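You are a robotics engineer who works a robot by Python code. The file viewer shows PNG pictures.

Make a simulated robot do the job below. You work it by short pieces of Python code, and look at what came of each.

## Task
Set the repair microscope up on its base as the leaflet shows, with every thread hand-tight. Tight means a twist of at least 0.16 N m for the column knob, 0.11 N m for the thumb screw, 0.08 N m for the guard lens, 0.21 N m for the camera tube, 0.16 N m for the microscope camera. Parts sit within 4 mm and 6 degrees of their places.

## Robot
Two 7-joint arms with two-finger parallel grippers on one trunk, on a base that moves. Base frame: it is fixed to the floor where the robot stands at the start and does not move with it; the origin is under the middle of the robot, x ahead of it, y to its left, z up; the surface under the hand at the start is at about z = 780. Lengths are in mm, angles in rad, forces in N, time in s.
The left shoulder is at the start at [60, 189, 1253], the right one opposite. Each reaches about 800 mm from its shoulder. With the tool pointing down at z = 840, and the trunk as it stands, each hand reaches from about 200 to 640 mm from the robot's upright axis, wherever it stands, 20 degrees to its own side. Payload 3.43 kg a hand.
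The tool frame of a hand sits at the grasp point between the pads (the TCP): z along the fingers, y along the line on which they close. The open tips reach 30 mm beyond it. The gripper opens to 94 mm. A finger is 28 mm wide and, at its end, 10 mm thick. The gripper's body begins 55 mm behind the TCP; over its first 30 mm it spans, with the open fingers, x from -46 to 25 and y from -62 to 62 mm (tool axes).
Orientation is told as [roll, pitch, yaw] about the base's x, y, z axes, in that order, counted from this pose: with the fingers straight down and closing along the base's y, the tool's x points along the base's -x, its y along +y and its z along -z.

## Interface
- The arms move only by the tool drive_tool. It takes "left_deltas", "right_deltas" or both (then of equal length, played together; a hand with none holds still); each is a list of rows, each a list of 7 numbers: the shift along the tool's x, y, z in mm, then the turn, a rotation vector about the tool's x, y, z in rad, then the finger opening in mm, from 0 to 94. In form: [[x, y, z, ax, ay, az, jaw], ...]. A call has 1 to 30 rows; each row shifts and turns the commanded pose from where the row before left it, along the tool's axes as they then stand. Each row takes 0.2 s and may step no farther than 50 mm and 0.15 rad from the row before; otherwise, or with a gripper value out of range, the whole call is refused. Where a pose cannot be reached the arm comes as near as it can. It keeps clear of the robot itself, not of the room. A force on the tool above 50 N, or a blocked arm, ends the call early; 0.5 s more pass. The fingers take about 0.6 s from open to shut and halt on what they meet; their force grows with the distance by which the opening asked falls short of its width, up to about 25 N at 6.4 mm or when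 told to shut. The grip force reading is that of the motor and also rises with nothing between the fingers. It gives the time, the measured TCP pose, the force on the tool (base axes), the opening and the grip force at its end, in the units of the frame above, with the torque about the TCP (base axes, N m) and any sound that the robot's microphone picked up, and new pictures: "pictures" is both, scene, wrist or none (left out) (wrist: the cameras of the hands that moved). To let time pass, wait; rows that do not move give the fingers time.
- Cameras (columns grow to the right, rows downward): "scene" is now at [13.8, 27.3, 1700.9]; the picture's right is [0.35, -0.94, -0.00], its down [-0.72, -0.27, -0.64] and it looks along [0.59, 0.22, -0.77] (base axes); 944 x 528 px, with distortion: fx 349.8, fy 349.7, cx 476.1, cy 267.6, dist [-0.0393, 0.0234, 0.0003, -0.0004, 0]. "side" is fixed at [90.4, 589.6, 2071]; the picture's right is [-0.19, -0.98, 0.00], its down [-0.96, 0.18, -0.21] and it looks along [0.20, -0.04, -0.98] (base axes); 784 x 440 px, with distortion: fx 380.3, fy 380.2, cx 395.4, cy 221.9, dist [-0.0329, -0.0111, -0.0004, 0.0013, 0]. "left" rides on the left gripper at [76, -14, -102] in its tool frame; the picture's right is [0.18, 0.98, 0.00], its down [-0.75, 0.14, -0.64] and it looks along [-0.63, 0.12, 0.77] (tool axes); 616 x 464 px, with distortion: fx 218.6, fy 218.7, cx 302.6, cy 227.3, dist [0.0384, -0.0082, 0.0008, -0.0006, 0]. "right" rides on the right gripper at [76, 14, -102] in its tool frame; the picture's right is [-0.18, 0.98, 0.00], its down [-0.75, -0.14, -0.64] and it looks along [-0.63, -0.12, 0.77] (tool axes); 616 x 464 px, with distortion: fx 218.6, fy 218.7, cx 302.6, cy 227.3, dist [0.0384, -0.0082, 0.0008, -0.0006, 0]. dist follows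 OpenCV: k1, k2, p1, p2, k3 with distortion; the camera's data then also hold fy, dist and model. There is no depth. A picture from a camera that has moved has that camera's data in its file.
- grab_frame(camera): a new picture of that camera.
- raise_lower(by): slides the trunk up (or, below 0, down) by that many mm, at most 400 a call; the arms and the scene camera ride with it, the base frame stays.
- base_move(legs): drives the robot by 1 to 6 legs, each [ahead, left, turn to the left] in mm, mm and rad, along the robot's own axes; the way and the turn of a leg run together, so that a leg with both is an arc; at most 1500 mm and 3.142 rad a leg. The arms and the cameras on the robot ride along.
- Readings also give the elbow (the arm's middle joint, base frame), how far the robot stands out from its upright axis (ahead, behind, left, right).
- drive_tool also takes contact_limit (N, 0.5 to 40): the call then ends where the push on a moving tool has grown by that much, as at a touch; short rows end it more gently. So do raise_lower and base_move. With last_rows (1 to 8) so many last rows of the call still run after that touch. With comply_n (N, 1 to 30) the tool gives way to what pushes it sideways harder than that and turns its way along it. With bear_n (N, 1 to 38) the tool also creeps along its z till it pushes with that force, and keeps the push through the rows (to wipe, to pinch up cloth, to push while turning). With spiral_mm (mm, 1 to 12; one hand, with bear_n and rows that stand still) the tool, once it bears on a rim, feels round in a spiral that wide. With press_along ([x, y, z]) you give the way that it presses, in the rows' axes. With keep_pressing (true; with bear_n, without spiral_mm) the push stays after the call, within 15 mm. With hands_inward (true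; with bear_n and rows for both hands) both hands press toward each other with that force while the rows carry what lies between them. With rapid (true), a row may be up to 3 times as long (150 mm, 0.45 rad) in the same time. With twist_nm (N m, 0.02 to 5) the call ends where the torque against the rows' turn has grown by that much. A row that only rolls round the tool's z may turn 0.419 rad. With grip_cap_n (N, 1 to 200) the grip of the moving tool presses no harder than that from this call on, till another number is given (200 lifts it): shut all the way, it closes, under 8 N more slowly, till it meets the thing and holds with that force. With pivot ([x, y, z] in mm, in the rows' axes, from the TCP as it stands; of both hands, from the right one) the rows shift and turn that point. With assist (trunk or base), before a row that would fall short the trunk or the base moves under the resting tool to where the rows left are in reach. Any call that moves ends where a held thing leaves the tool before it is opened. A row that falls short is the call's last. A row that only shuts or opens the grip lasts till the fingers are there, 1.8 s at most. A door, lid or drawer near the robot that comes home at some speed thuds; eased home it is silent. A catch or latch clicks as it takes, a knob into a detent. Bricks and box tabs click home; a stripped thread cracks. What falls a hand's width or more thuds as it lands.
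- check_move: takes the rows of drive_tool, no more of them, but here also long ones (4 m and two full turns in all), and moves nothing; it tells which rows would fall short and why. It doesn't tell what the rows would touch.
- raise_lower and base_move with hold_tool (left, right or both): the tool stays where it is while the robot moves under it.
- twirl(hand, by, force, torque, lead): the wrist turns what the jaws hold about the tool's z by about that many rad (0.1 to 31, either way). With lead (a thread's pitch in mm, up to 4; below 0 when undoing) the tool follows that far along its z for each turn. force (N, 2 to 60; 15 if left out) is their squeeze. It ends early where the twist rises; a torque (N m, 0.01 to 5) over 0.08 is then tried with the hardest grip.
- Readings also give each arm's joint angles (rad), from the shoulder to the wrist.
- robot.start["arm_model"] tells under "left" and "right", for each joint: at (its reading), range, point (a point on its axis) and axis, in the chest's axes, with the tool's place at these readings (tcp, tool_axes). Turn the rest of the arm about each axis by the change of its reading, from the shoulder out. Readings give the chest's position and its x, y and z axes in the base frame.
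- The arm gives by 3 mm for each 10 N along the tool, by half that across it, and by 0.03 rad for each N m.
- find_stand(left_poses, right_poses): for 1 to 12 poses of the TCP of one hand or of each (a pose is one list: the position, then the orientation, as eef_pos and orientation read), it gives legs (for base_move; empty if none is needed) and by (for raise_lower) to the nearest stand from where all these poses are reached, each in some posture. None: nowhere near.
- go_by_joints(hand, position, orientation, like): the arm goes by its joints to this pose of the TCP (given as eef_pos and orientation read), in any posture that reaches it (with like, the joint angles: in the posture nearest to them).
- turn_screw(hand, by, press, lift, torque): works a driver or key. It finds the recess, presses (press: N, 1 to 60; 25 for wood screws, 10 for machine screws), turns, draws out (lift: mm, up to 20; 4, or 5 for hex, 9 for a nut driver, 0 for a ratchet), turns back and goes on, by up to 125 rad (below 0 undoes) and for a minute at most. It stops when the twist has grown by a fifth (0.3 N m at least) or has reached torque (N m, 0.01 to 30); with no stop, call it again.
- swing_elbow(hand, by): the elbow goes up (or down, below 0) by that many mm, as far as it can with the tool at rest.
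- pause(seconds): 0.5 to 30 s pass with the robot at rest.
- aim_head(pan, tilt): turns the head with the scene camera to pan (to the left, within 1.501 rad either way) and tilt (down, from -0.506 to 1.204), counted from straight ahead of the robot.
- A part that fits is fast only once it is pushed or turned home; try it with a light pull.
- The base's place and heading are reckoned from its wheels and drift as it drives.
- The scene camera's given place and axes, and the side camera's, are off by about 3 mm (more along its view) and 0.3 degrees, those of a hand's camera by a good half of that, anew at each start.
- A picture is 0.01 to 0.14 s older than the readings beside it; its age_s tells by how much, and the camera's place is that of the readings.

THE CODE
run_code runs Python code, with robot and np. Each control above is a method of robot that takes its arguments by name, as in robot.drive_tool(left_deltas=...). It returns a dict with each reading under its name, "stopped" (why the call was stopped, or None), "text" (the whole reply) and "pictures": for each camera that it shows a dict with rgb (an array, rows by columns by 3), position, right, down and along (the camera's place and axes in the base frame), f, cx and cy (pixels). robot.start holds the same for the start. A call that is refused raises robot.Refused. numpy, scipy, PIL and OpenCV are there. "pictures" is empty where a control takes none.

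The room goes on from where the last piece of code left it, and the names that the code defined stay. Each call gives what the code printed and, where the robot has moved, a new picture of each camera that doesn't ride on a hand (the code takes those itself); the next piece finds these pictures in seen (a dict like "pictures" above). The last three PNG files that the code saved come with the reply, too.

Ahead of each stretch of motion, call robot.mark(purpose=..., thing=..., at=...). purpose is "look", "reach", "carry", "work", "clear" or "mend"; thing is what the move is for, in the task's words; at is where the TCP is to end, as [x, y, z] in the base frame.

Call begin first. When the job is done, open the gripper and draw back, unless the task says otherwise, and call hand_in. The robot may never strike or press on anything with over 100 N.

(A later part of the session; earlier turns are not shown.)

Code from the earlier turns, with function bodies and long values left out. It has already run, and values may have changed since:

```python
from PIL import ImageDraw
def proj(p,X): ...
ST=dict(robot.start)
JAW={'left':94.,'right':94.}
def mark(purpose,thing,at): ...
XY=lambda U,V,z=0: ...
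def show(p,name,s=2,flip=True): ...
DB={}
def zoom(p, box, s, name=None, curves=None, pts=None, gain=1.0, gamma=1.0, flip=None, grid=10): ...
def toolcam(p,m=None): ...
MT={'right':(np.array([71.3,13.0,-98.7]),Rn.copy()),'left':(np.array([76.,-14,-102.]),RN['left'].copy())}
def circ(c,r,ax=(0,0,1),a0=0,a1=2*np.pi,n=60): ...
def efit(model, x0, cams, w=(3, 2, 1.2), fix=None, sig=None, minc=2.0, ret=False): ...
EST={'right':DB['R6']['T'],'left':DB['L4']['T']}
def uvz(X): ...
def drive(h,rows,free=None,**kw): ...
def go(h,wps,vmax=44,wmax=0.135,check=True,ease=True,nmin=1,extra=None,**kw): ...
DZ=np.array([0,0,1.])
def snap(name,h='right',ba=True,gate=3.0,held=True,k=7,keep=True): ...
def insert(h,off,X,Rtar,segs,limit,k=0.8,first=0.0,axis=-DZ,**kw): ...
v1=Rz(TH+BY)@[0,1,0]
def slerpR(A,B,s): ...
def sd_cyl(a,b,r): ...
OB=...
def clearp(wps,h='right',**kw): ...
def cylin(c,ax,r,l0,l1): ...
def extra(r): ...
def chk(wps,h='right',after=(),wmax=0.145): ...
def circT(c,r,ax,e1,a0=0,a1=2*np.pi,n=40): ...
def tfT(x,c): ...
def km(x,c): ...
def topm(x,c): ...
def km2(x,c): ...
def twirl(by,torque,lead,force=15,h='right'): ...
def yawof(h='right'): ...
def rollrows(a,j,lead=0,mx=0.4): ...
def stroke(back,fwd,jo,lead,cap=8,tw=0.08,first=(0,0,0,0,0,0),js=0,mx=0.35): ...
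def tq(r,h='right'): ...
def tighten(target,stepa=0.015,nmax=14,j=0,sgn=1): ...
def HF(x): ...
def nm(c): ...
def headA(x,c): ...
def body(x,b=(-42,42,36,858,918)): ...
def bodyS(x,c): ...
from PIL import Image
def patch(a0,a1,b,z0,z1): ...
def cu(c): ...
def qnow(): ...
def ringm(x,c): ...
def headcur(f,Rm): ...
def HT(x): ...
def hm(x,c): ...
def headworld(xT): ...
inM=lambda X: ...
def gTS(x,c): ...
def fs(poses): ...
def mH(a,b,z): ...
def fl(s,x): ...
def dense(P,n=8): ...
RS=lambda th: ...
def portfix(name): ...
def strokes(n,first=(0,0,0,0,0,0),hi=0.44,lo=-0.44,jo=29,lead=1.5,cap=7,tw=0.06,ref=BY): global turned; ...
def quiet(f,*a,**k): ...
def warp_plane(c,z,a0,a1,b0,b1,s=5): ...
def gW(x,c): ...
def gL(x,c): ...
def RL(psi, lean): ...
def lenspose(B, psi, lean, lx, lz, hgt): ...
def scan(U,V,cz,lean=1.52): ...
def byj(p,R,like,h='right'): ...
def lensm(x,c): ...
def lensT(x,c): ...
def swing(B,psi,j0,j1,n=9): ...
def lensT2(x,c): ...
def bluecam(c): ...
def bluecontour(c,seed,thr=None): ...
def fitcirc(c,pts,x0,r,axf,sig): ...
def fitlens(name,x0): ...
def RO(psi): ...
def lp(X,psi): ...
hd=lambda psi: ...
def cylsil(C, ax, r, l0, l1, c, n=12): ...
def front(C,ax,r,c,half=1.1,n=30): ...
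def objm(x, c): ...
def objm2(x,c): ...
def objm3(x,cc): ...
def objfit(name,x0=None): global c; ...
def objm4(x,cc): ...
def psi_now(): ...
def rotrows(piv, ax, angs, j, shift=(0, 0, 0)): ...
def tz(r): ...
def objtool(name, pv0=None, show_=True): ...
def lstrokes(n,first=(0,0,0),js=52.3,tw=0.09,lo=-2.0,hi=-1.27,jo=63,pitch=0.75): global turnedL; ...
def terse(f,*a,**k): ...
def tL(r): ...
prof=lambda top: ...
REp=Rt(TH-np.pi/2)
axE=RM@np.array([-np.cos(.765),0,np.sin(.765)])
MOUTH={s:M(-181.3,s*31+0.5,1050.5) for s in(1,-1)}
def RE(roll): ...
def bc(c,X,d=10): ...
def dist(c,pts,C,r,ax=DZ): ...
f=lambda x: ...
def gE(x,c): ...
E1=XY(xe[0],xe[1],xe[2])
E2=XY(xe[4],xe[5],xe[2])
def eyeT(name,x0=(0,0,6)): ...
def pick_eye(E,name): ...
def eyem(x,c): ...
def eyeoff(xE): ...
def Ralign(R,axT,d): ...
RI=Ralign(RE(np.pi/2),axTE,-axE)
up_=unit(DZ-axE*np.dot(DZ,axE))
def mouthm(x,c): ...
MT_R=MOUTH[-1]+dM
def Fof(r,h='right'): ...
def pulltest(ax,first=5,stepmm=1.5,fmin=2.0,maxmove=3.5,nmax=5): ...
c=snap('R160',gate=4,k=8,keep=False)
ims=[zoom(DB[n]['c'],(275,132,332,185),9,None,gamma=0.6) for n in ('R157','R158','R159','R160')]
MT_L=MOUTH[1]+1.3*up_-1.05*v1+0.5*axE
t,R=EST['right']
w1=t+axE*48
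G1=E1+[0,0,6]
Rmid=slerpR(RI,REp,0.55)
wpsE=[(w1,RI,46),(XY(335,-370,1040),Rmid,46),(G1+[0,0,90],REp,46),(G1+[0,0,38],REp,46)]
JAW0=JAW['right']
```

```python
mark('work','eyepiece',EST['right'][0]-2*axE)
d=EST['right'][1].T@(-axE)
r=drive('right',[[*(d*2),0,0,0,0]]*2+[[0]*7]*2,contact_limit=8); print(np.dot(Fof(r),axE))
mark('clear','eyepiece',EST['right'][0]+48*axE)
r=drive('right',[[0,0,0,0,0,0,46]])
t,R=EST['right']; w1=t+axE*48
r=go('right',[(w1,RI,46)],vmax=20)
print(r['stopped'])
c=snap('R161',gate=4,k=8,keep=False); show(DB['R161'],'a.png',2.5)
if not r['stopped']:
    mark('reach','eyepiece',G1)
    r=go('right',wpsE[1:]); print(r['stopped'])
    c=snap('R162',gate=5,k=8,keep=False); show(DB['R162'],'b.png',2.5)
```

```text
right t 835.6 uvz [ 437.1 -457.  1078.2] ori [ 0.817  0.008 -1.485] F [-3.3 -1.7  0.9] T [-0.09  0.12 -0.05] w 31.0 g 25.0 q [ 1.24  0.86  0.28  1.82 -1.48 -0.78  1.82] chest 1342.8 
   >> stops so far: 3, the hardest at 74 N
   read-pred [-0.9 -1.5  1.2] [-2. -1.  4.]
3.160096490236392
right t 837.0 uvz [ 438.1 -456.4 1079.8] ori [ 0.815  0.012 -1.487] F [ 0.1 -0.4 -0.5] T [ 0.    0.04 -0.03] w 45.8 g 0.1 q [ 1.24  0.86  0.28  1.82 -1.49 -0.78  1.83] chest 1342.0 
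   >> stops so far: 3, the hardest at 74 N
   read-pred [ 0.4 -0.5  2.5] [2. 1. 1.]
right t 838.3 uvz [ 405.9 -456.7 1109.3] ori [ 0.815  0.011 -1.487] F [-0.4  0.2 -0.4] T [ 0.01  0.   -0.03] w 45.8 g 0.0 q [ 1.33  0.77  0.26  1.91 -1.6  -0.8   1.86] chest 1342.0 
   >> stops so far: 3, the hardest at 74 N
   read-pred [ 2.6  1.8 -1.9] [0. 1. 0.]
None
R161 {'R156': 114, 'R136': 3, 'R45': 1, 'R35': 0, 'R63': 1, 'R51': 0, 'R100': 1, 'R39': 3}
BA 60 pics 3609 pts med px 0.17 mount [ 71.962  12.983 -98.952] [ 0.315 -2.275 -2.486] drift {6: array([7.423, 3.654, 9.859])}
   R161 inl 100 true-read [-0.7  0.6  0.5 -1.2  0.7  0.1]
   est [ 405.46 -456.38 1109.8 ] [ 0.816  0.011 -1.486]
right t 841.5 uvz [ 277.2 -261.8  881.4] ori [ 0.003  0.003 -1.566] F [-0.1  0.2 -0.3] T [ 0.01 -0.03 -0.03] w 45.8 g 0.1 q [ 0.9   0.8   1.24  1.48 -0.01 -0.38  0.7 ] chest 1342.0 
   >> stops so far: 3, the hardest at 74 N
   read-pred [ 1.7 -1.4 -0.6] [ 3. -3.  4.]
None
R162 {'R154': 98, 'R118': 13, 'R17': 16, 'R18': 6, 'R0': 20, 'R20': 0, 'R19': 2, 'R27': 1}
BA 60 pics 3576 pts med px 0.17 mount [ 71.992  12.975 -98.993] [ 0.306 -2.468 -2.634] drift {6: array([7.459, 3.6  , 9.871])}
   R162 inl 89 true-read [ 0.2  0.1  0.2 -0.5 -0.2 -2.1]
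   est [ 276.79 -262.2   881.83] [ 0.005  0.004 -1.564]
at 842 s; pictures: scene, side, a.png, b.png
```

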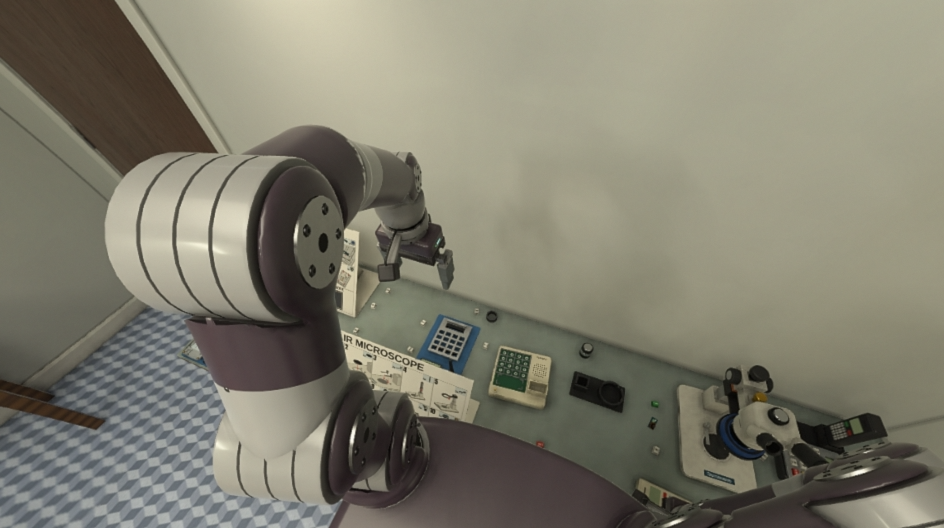

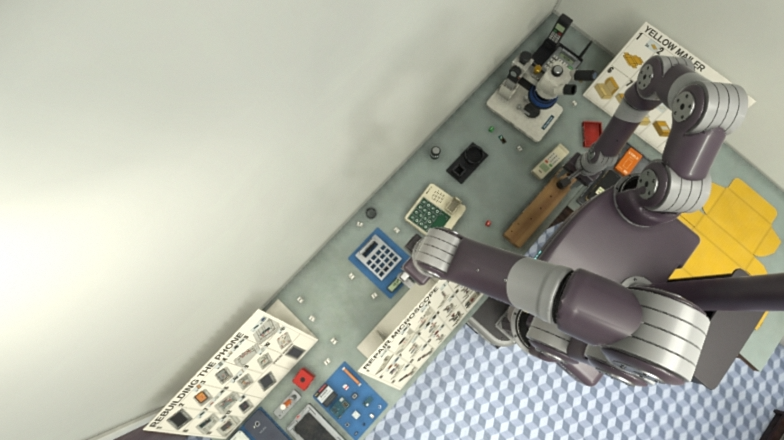

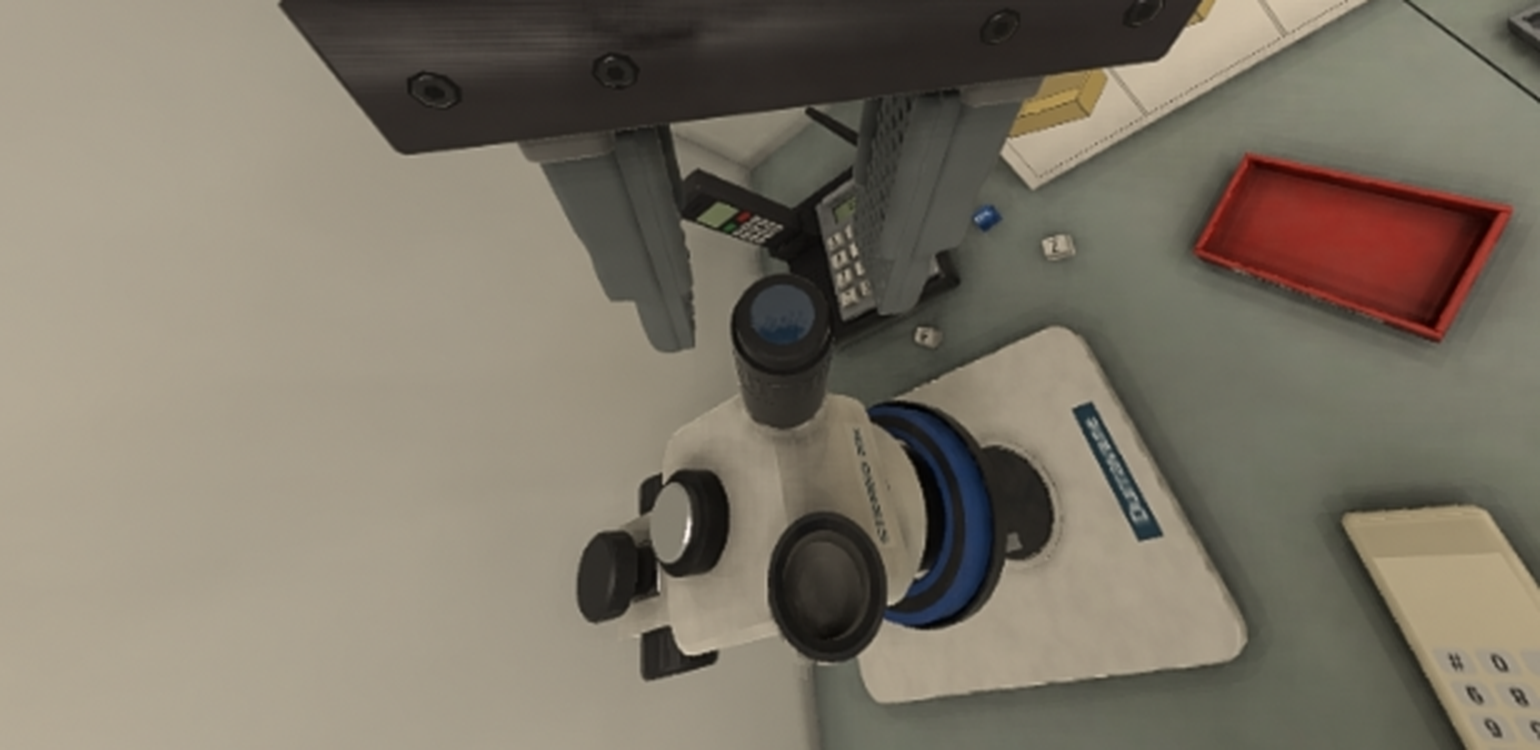

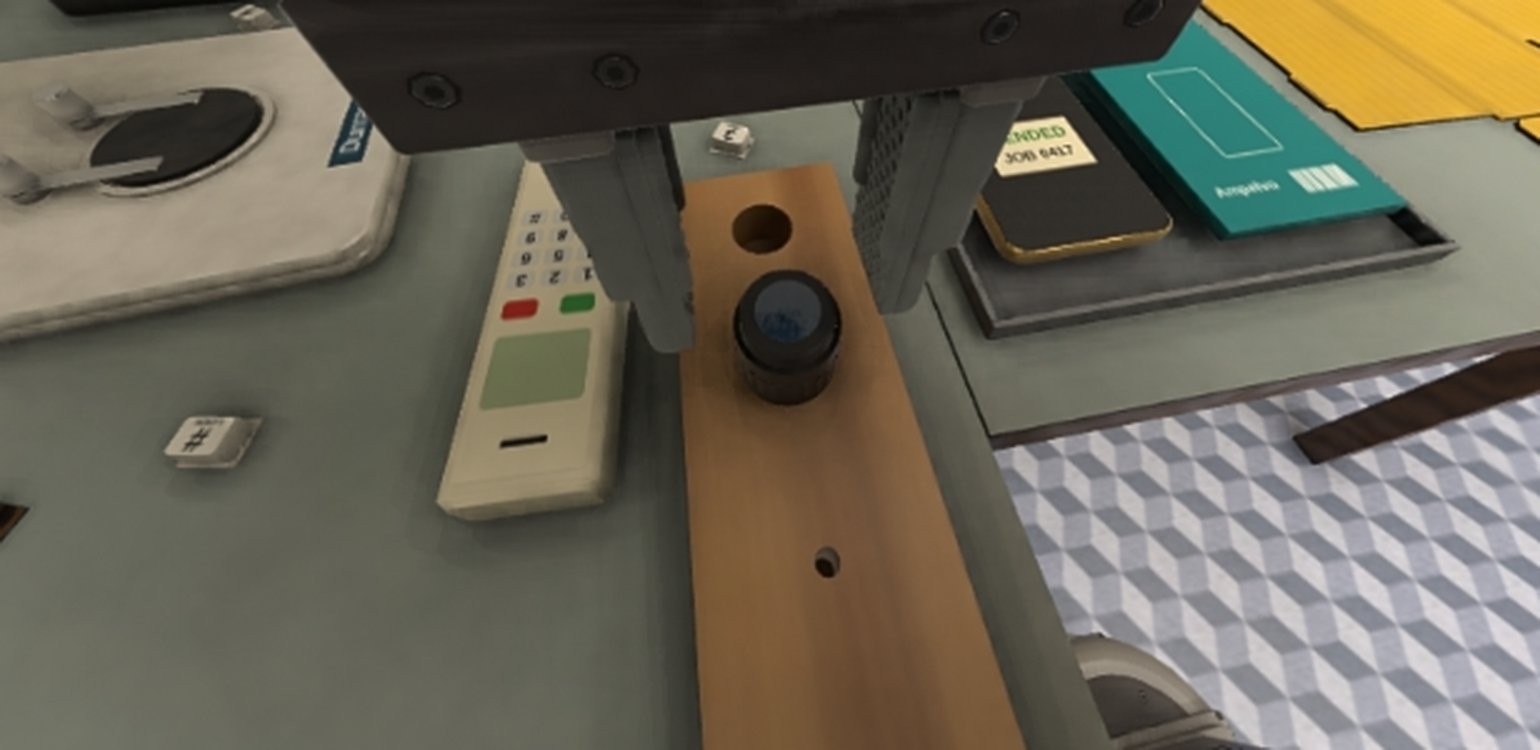

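```python
c=DB['R162']['c']
xe1=efit(lambda x,c:[circ(np.array([x[0],x[1],x[2]]),9.2,n=40)],list(E1),[c],w=(2.5,1.5,1),fix=[2]); print(uvz(xe1),uvz(E1))
c1=DB['R161']['c']
TOP_R=MT_R+33.4*axE
xr=efit(lambda x,c:[circT(TOP_R+x[0]*up_+x[1]*v1+x[2]*axE,9.2,axE,DZ,n=40)],[0,0,0],[c1],w=(2.5,1.5,1),fix=[2])
xl=efit(lambda x,c:[circT(MT_L+x[0]*up_+x[1]*v1+x[2]*axE,15.92,axE,DZ,n=60)],[0,0,0],[c1],w=(2.5,1.5,1))
a=zoom(c1,(275,120,335,200),8,None,gamma=0.6,curves=[circT(TOP_R,9.2,axE,DZ),circT(MT_R,15.9,axE,DZ,0.6,2.5)])
b=zoom(c,(272,125,332,205),8,None,gamma=0.6,curves=[circ(xe1,9.2)])
Image.fromarray(np.hstack([np.array(a),np.array(b)])).save('a.png')
```

```text
fit [376.246 -44.881 837.97 ] n 40 med 0.37
[ 275.425 -260.224  837.97 ] [ 275.546 -260.432  837.97 ]
   fit [1.305 0.486 0.   ] n 40 med 0.20
   fit [ 0.756  0.101 -0.423] n 60 med 0.08
at 842 s; pictures: a.png
```

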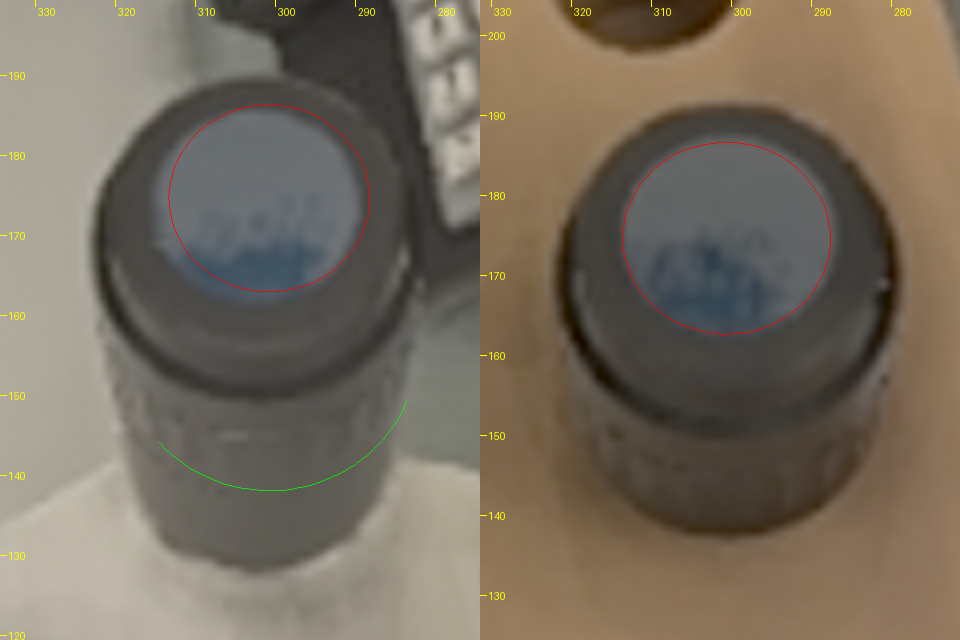

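```python
G1=xe1+[0,0,6]
mark('reach','eyepiece',G1)
r=go('right',[(G1,REp,42)],vmax=18)
if not r['stopped']:
    r=drive('right',[[0,0,0,0,0,0,0]],grip_cap_n=200)
    if not r['stopped'] and 28<ST['right_width']<34:
        mark('carry','eyepiece',MT_L+axE*39)
        p0,R0=EST['right']; r=go('right',[(p0+[0,0,48],R0,0)],vmax=14); print(extra(r))
        snap('R163',ba=False); ct=toolcam(DB['R163'],MT['right'])
        xE=efit(eyem,[0,0,6,0,0,55.3,11.6],[ct],w=(3,2,1.2),fix=[5,6])
        zoom(ct,(270,135,340,235),8,'a.png',gamma=0.6,curves=eyem(xE,ct))
```

```text
right t 842.8 uvz [ 274.7 -259.   844.5] ori [-0.003 -0.001 -1.572] F [ 0.4 -0.3 -0.6] T [-0.03  0.01 -0.01] w 43.1 g 0.0 q [ 0.89  0.96  1.23  1.34  0.01 -0.39  0.69] chest 1342.3 
   >> stops so far: 3, the hardest at 74 N
   read-pred [-0.7  1.2  0.5] [-1.  3. -2.]
right t 843.8 uvz [ 274.6 -259.2  844.5] ori [-0.004 -0.001 -1.57 ] F [ 1.4  0.5 -0.3] T [ 0.03 -0.06 -0.01] w 30.6 g 25.4 q [ 0.9   0.96  1.23  1.34  0.   -0.39  0.69] chest 1342.3 
   >> stops so far: 3, the hardest at 74 N
   read-pred [-0.7  0.7  0.4] [-1.  3.  1.]
right t 845.2 uvz [ 272.5 -258.   892.1] ori [-0.007  0.002 -1.573] F [-0.1  0.5 -0.8] T [-0.01  0.02 -0.02] w 30.6 g 25.0 q [ 0.89  0.75  1.24  1.53  0.01 -0.39  0.69] chest 1342.3 
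   >> stops so far: 3, the hardest at 74 N
   read-pred [-2.6  1.8 -0.1] [ 2.  5. -2.]
[]
   est [ 274.44 -259.31  892.18] [-0.003  0.    -1.572]
   fit [-0.082  0.183  5.715 -0.012 -0.002 55.3   11.6  ] n 114 med 0.18
at 845 s; pictures: scene, side, a.png
```

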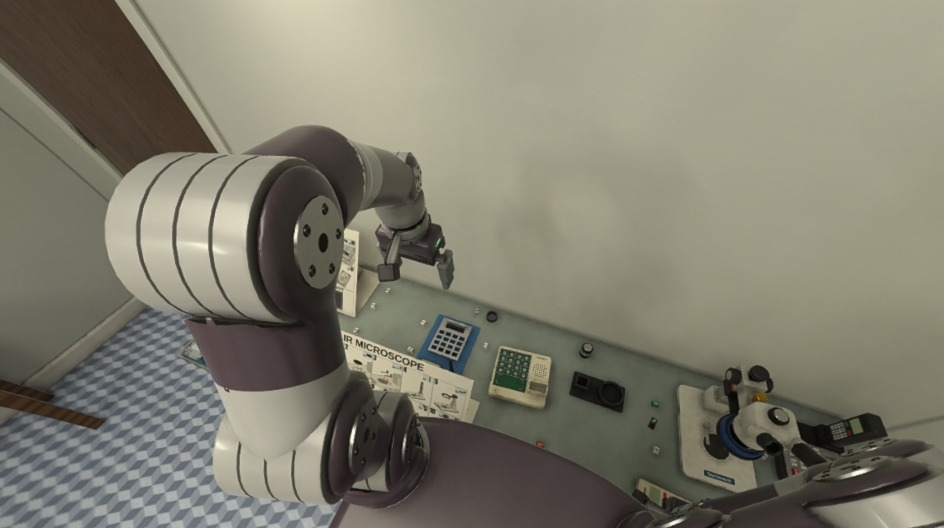

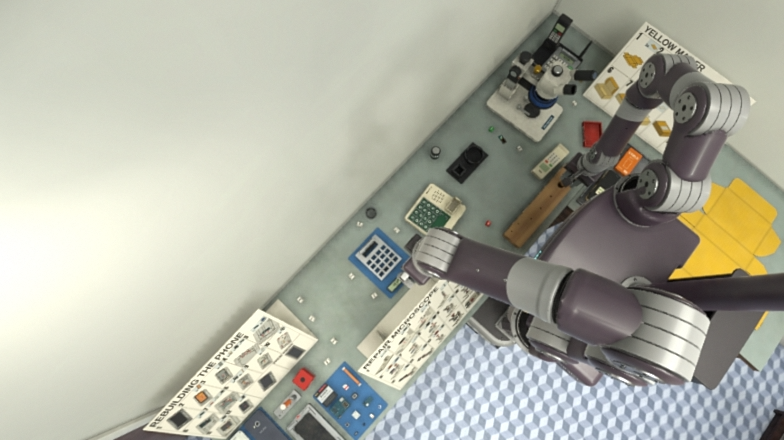

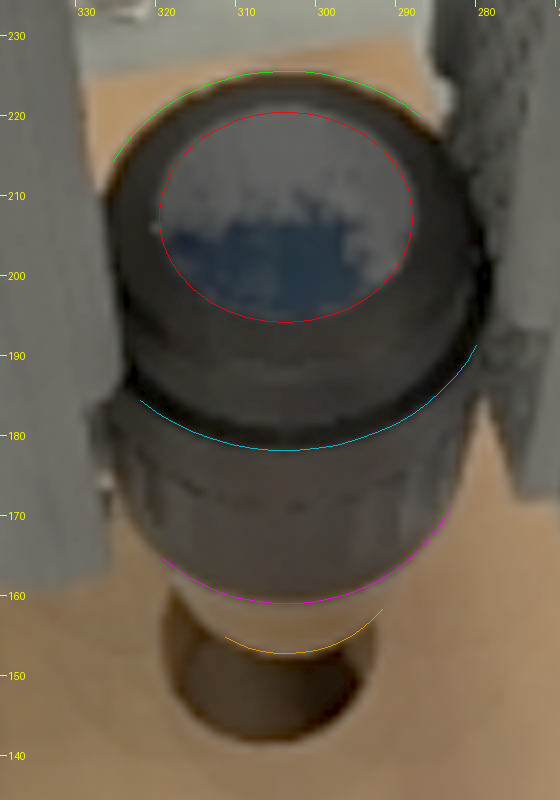

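```python
OB.pop('eye1',None)
OB['eyeR']=sd_cyl(MT_R,MT_R+33.4*axE,15.8)
offE,axTE=eyeoff(xE); RI=Ralign(RE(np.pi/2),axTE,-axE)
heldE=np.concatenate([cylin(xE[:3],axTE,15.7,0,33.4),cylin(xE[:3],axTE,11.6,33.4,55.3)])
MT_L=MOUTH[1]+1.6*up_-1.0*v1+0.4*axE
Ppre=MT_L+14*axE-RI@offE
wp=[(XY(310,-330,1030),slerpR(REp,RI,0.45),0),(Ppre+axE*35,RI,0),(Ppre,RI,0)]
cl=clearp(wp,held=heldE)
ok=chk(wp,after=[(Ppre-38*axE,RI)])
if ok and cl>8:
    mark('carry','eyepiece',Ppre-36*axE)
    r=go('right',wp,vmax=40); print(r['stopped'])
    c=snap('R164',gate=5,k=8,keep=False); show(DB['R164'],'a.png',2.5)
```

```text
clear: [(('held', 'tubeL'), 14.6, 8), (('held', 'eyeR'), 30.7, 8), (('fingers', 'eyeR'), 33.6, 8), (('held', 'tubeR'), 36.0, 8)]
  rows 9 k 1 every row is in reach
right t 847.6 uvz [ 404.3 -395.9 1105.6] ori [ 0.807  0.012 -1.492] F [-0.5  1.3 -0.8] T [-0.03  0.03 -0.03] w 30.6 g 24.9 q [ 1.28  0.62  0.46  2.02 -1.38 -0.8   1.63] chest 1341.9 
   >> stops so far: 3, the hardest at 74 N
   read-pred [-1.1 -2.   1.9] [ 3.  1. -3.]
None
R164 {'R45': 3, 'R35': 1, 'R63': 6, 'R156': 34, 'R100': 9, 'R136': 2, 'R39': 8, 'R51': 0}
BA 60 pics 3531 pts med px 0.17 mount [ 71.986  13.006 -99.07 ] [ 0.643 -2.442 -2.596] drift {6: array([7.278, 3.462, 9.826])}
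   R164 inl 35 true-read [-0.6  0.2 -0.2  2.3  1.1 -0.6]
   est [ 403.38 -396.24 1104.52] [ 0.805  0.012 -1.492]
at 848 s; pictures: scene, side, a.png
```

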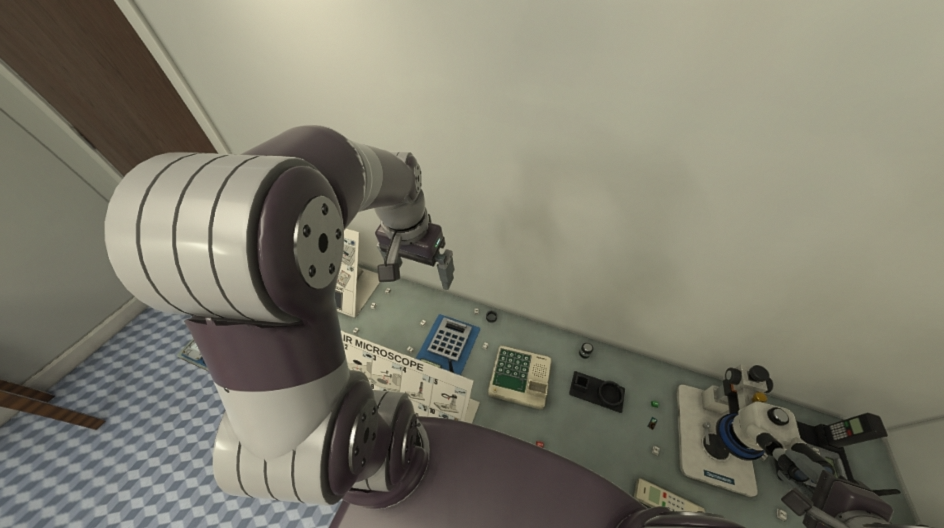

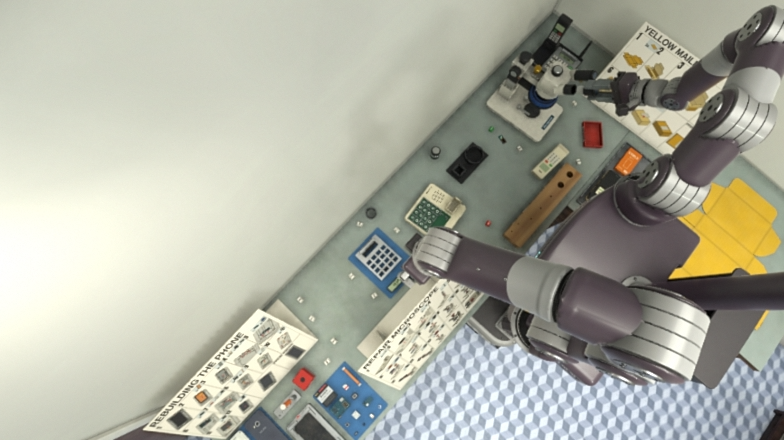

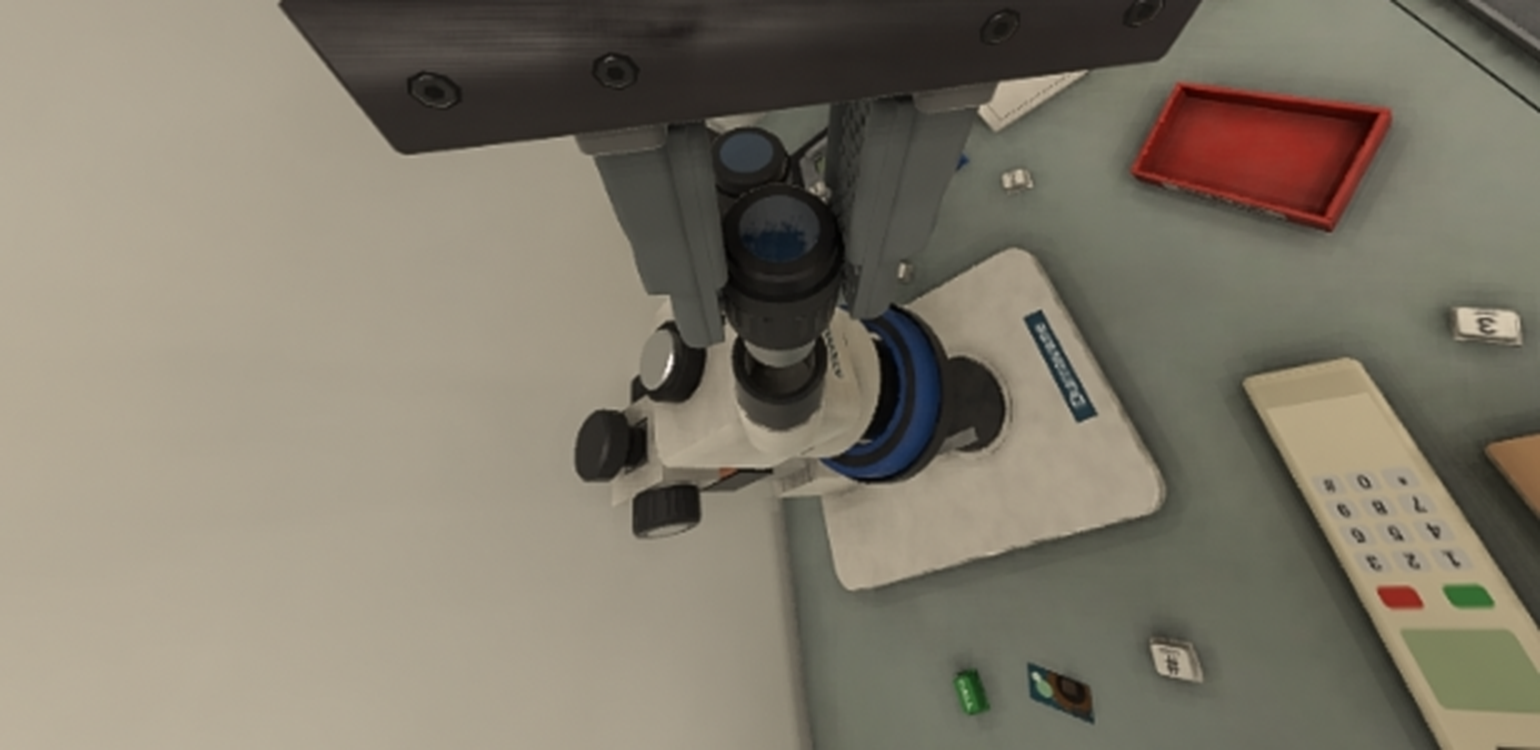

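```python
c=DB['R164']['c']; ct=toolcam(DB['R164'],MT['right'])
mm=lambda x,c:[circT(MT_L+x[0]*up_+x[1]*v1+x[2]*axE,15.92,axE,DZ,-0.35,np.pi+.35,n=50),circT(TOP_R+(x[0]+.6)*up_+x[1]*v1+x[2]*axE,9.4,axE,DZ,n=30)]
xl=efit(lambda x,c:mm(x,c)[:1],[0,0,0],[c],w=(2.5,1.5,1),fix=[2])
xl2=efit(mm,[0,0,0],[c],w=(2.5,1.5,1))
xE_=efit(eyem,list(xE),[ct],w=(2,1.2,1),fix=[5,6]); print(xE, eyeoff(xE_)[0],offE)
t,R=EST['right']
zoom(c,(275,125,335,250),8,'a.png',gamma=0.6,curves=mm(xl,c)+[t+cv@R.T for cv in eyem(xE_,ct)])
```

```text
fit [-0.804 -0.617  0.   ] n 49 med 0.10
   fit [-0.779 -0.978 -1.203] n 77 med 0.12
   fit [ 0.708  0.393  3.9   -0.017 -0.004 55.3   11.6  ] n 108 med 0.11
[-0.082  0.183  5.715 -0.012 -0.002 55.3   11.6  ] [-0.243  0.199 59.192] [-0.773  0.072 61.011]
at 848 s; pictures: a.png
```

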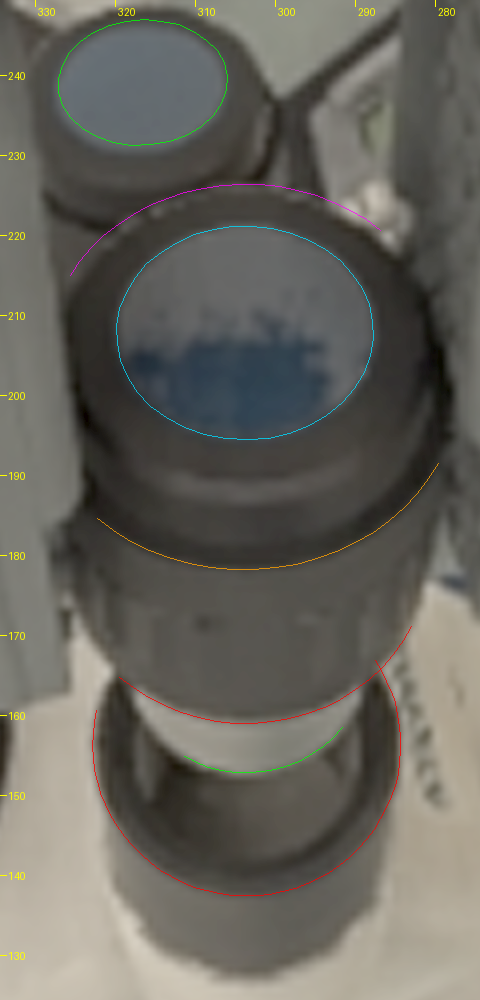

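```python
offE=np.array([-0.5,0.14,60.1]); tgt=MT_L-0.75*up_-0.7*v1
t,R=EST['right']; gap=np.dot(t+R@offE-tgt,axE); print('gap',gap)
mark('carry','eyepiece',tgt-22*axE-RI@offE)
r=insert('right',offE,tgt,RI,[(4,2.5),(4,4.5),(4,1.75)],9,k=0.9,first=gap-8.5,axis=-axE)
t,R=EST['right']; d=t+R@offE-tgt; print('depth',-np.dot(d,axE),np.dot(d,up_),np.dot(d,v1)); print(r['stopped'],np.dot(Fof(r),axE))
c=snap('R165',gate=4,k=8,keep=False); zoom(c,(270,130,340,230),8,'a.png',gamma=0.6)
```

```text
gap 17.019178088970822
   corr [0.099 1.185 0.191] [-0.001 -0.004  0.003]
right t 851.0 uvz [ 431.7 -392.  1078.8] ori [ 0.807  0.003 -1.493] F [-2.4 -0.9  0.6] T [ 0.03  0.08 -0.03] w 30.6 g 25.4 q [ 1.18  0.7   0.5   1.94 -1.25 -0.8   1.58] chest 1342.9 STOP stopped in row 13 (right hand): the force on the tool changed by as much as was asked; the commanded pose now lies on the row's line, as far along as the tool got
   >> stops so far: 3, the hardest at 74 N | stopped in row 13 (right hand): the force on the tool changed by as much as was asked; the commanded pose now lies on the row's line, as far along as the tool got
depth 21.419894303832677 1.0735196669659943 0.523661699500936
stopped in row 13 (right hand): the force on the tool changed by as much as was asked; the commanded pose now lies on the row's line, as far along as the tool got 2.2160698527699294
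R165 {'R35': 0, 'R51': 0, 'R100': 9, 'R45': 4, 'R63': 5, 'R52': 1, 'R39': 6, 'R156': 29}
BA 60 pics 3526 pts med px 0.17 mount [ 71.983  13.002 -99.064] [ 0.586 -2.395 -2.563] drift {6: array([7.278, 3.493, 9.849])}
   R165 inl 27 true-read [-0.5  0.3 -0.2  2.2  1.9 -0.9]
   est [ 430.82 -392.07 1078.68] [ 0.805  0.003 -1.492]
at 851 s; pictures: scene, side, a.png
```

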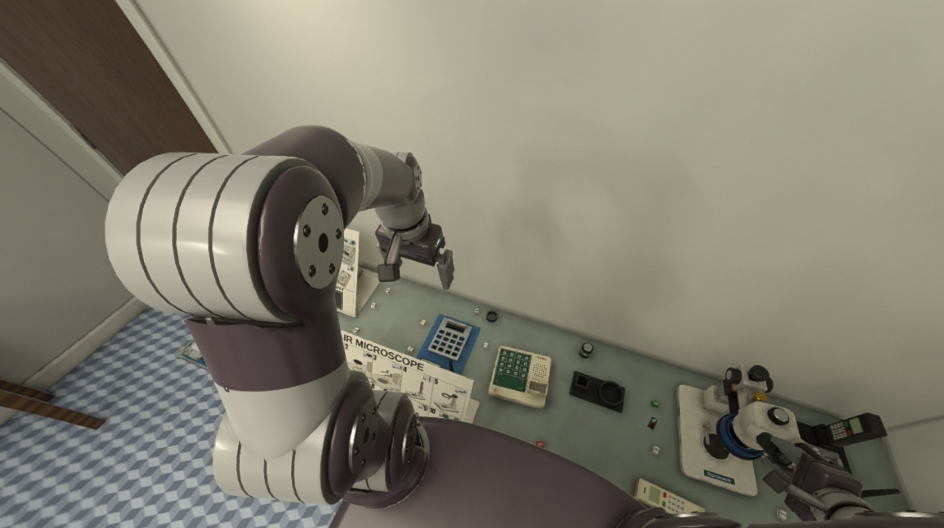

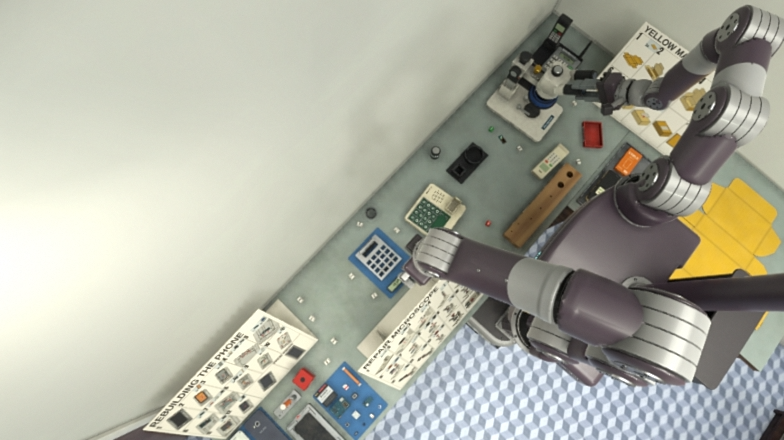

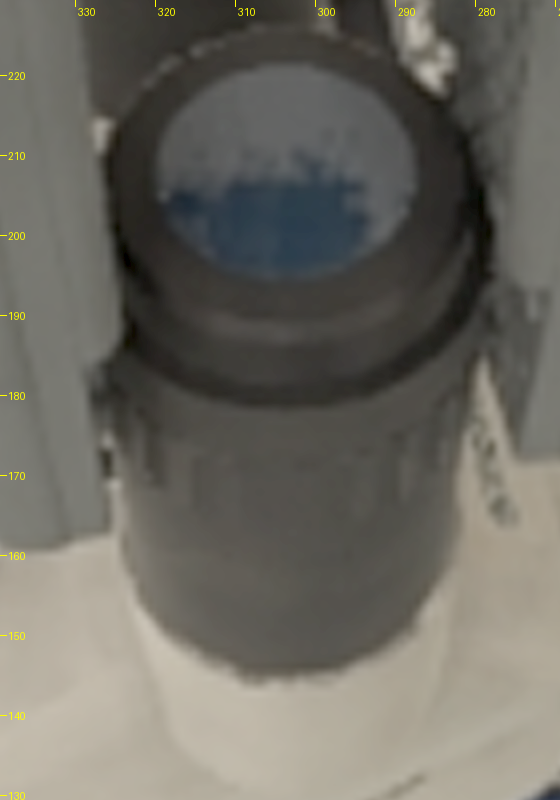

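```python
CUP1=XY(254,80,794); CUP2=XY(690.7,262.7,794)
def views(X,maxd=520):
    out=[]
    for n,p in DB.items():
        if 'c' not in p: continue
        c=p['c']; d=X-c['position']; z=np.dot(d,c['along'])
        if z>40 and np.linalg.norm(d)<maxd:
            uv=proj(c,np.array([X]))[0]
            if 15<uv[0]<600 and 15<uv[1]<250+100*(abs(uv[0]-300)>200): out.append((np.linalg.norm(d),n,uv))
    return sorted(out,key=lambda a:a[0])
for X in (CUP1,CUP2):
    v=views(X); print([(n,int(d),np.round(uv)) for d,n,uv in v])
def sheet(X,name,maxd=520,n=8,half=32,curves=None,gamma=0.7,names=None):
    v=views(X,maxd); v=[a for a in v if names is None or a[1] in names][:n]; ims=[]
    for d,nm,uv in v:
        c=DB[nm]['c']; hh=max(8,int(half*218/np.dot(X-c['position'],c['along']))); 
        im=zoom(c,(uv[0]-hh,uv[1]-hh,uv[0]+hh,uv[1]+hh),380/(2*hh),None,gamma=gamma,grid=0,curves=curves(c) if callable(curves) else curves).resize((380,380)); ImageDraw.Draw(im).text((4,4),nm,fill='yellow'); ims.append(np.array(im))
    while len(ims)%4: ims.append(np.zeros((380,380,3),np.uint8))
    Image.fromarray(np.vstack([np.hstack(ims[i:i+4]) for i in range(0,len(ims),4)])).save(name)
sheet(CUP1,'a.png'); sheet(CUP2,'b.png')
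```

```text
[('R28', 169, array([466.,  76.])), ('R27', 185, array([447.,  67.])), ('R19', 186, array([543.,  52.])), ('R20', 188, array([543.,  54.])), ('R18', 205, array([510.,  57.])), ('R119', 231, array([585., 107.])), ('R118', 249, array([549.,  98.])), ('R120', 251, array([544.,  96.])), ('R61', 278, array([514., 253.])), ('R60', 303, array([480., 221.])), ('R62', 321, array([467., 211.]))]
[('R92', 171, array([244., 216.])), ('R91', 172, array([244., 216.])), ('R93', 186, array([245., 182.])), ('R90', 191, array([244., 175.])), ('R8', 205, array([592., 168.])), ('R7', 207, array([582., 166.])), ('R87', 242, array([ 78., 227.])), ('R88', 243, array([ 78., 228.])), ('R86', 258, array([103., 205.])), ('R6', 303, array([468., 167.])), ('R5', 357, array([437., 144.])), ('R85', 364, array([170., 153.])), ('R34', 452, array([561., 174.])), ('R40', 461, array([480., 121.])), ('R33', 467, array([545., 166.])), ('R89', 490, array([494., 112.]))]
at 851 s; pictures: a.png, b.png
```

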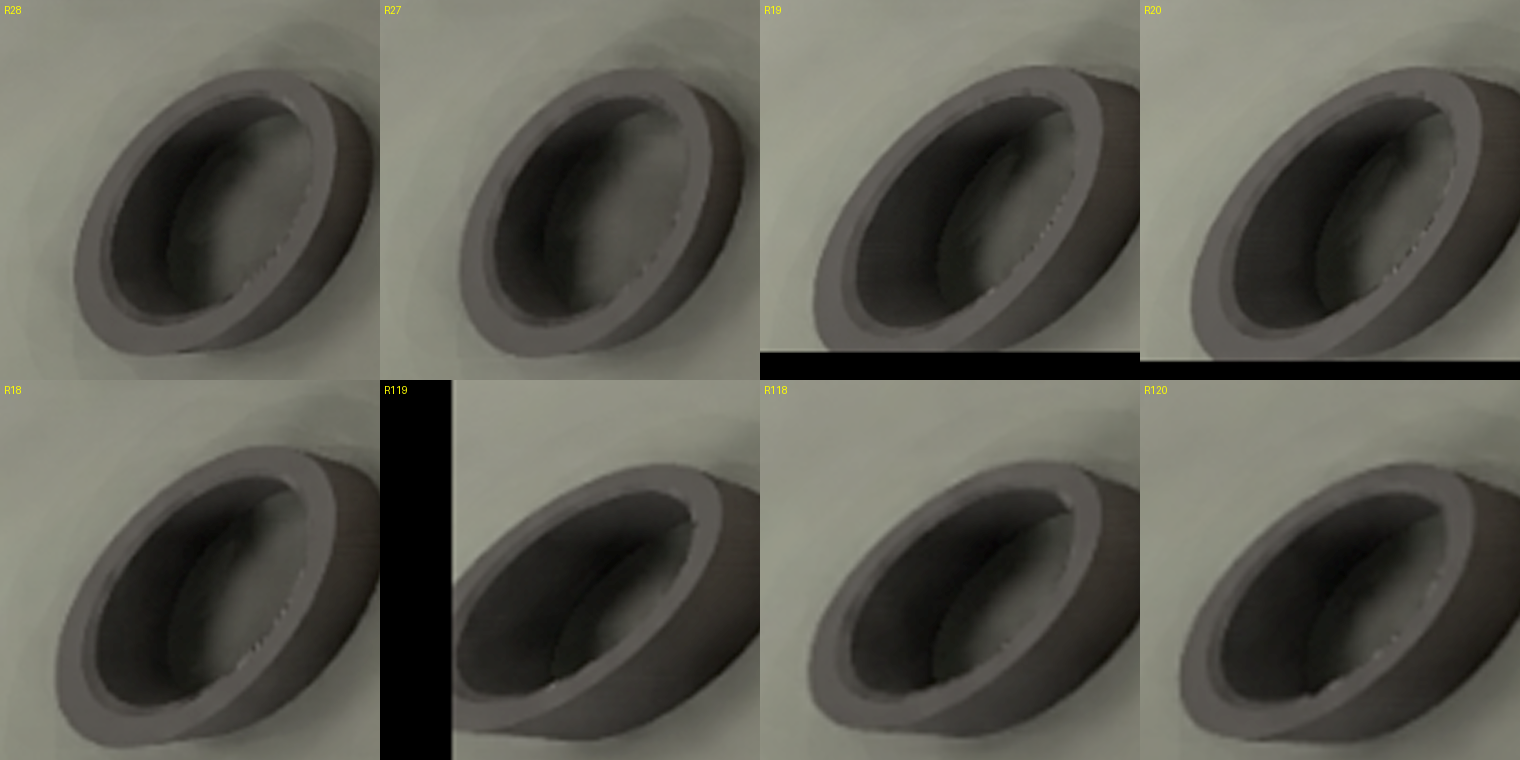

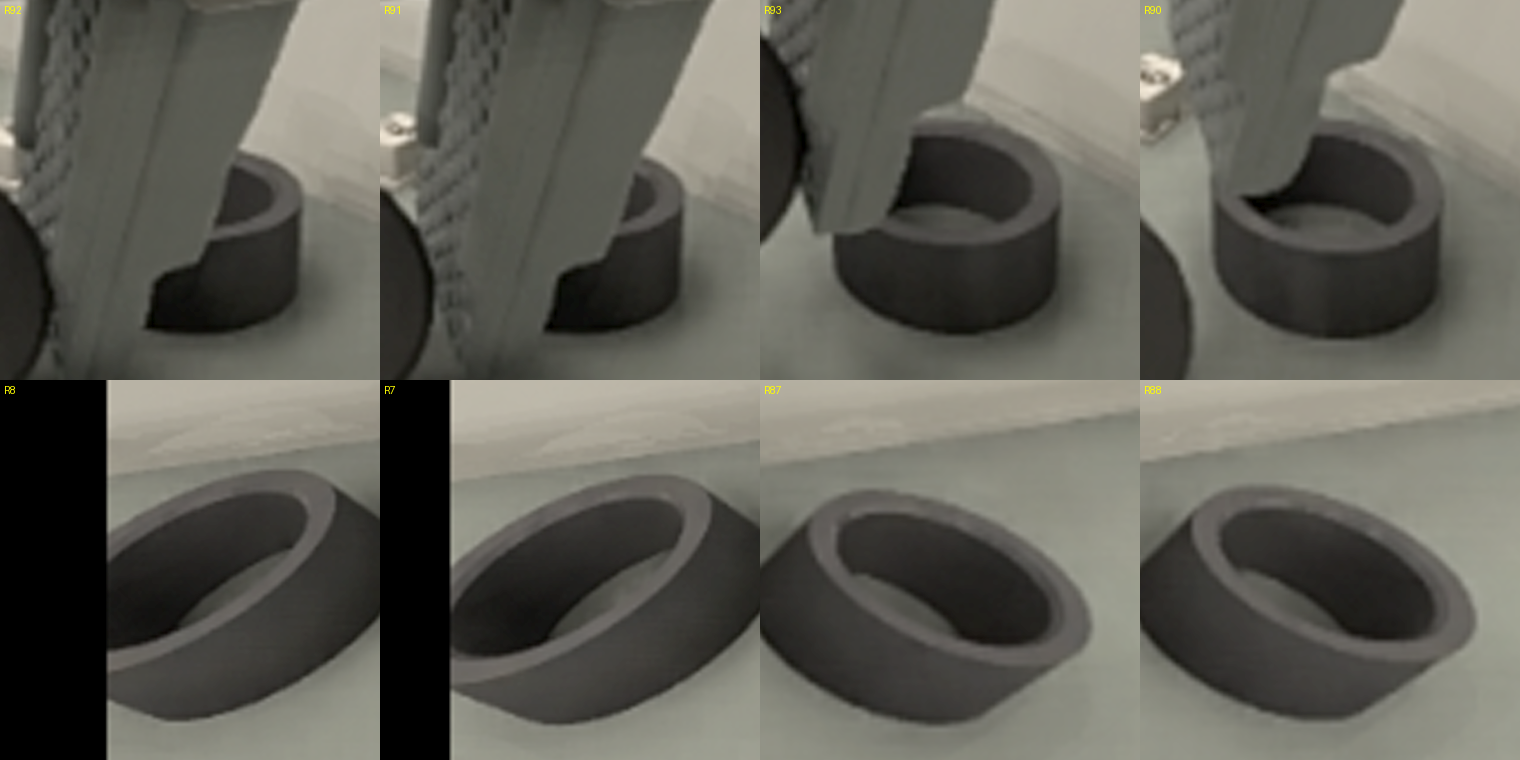

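```python
def cupm(x,c):
    C=np.array([x[0],x[1],x[2]]); d=c['position']-C; a=np.arctan2(d[1],d[0]); e=np.array([np.cos(a),np.sin(a),0])
    return [circT(C,x[3],DZ,e,n=60),circT(C-[0,0,x[5]],x[4],DZ,e,np.pi-1.3,np.pi+1.3,n=26),circT(C-[0,0,x[6]],x[3],DZ,e,-1.1,1.1,n=24)]
x1=efit(cupm,[*CUP1,18.35,14.4,1,17],[DB[n]['c'] for n in ('R28','R27','R18','R19','R118','R120','R61')],w=(4,2.5,1.5,1)); print(uvz(x1[:3]))
x2=efit(cupm,[*CUP2,18.35,14.4,1,17],[DB[n]['c'] for n in ('R87','R88','R86','R6','R5','R85','R90')],w=(3,2,1.2,1)); print(uvz(x2[:3]))
sheet(x1[:3],'a.png',curves=lambda c:cupm(x1,c),gamma=0.55); sheet(x2[:3],'b.png',curves=lambda c:cupm(x2,c),gamma=0.55,names=('R87','R88','R86','R6','R5','R85','R90','R8'))
```

```text
   fit [157.733 213.259 795.38   17.811  15.566   0.126  19.477] n 341 med 0.29
[253.744  77.288 795.38 ]
   fit [398.299 622.357 793.818  18.5    14.156   0.924  16.722] n 539 med 0.12
[690.698 262.502 793.818]
at 851 s; pictures: a.png, b.png
```

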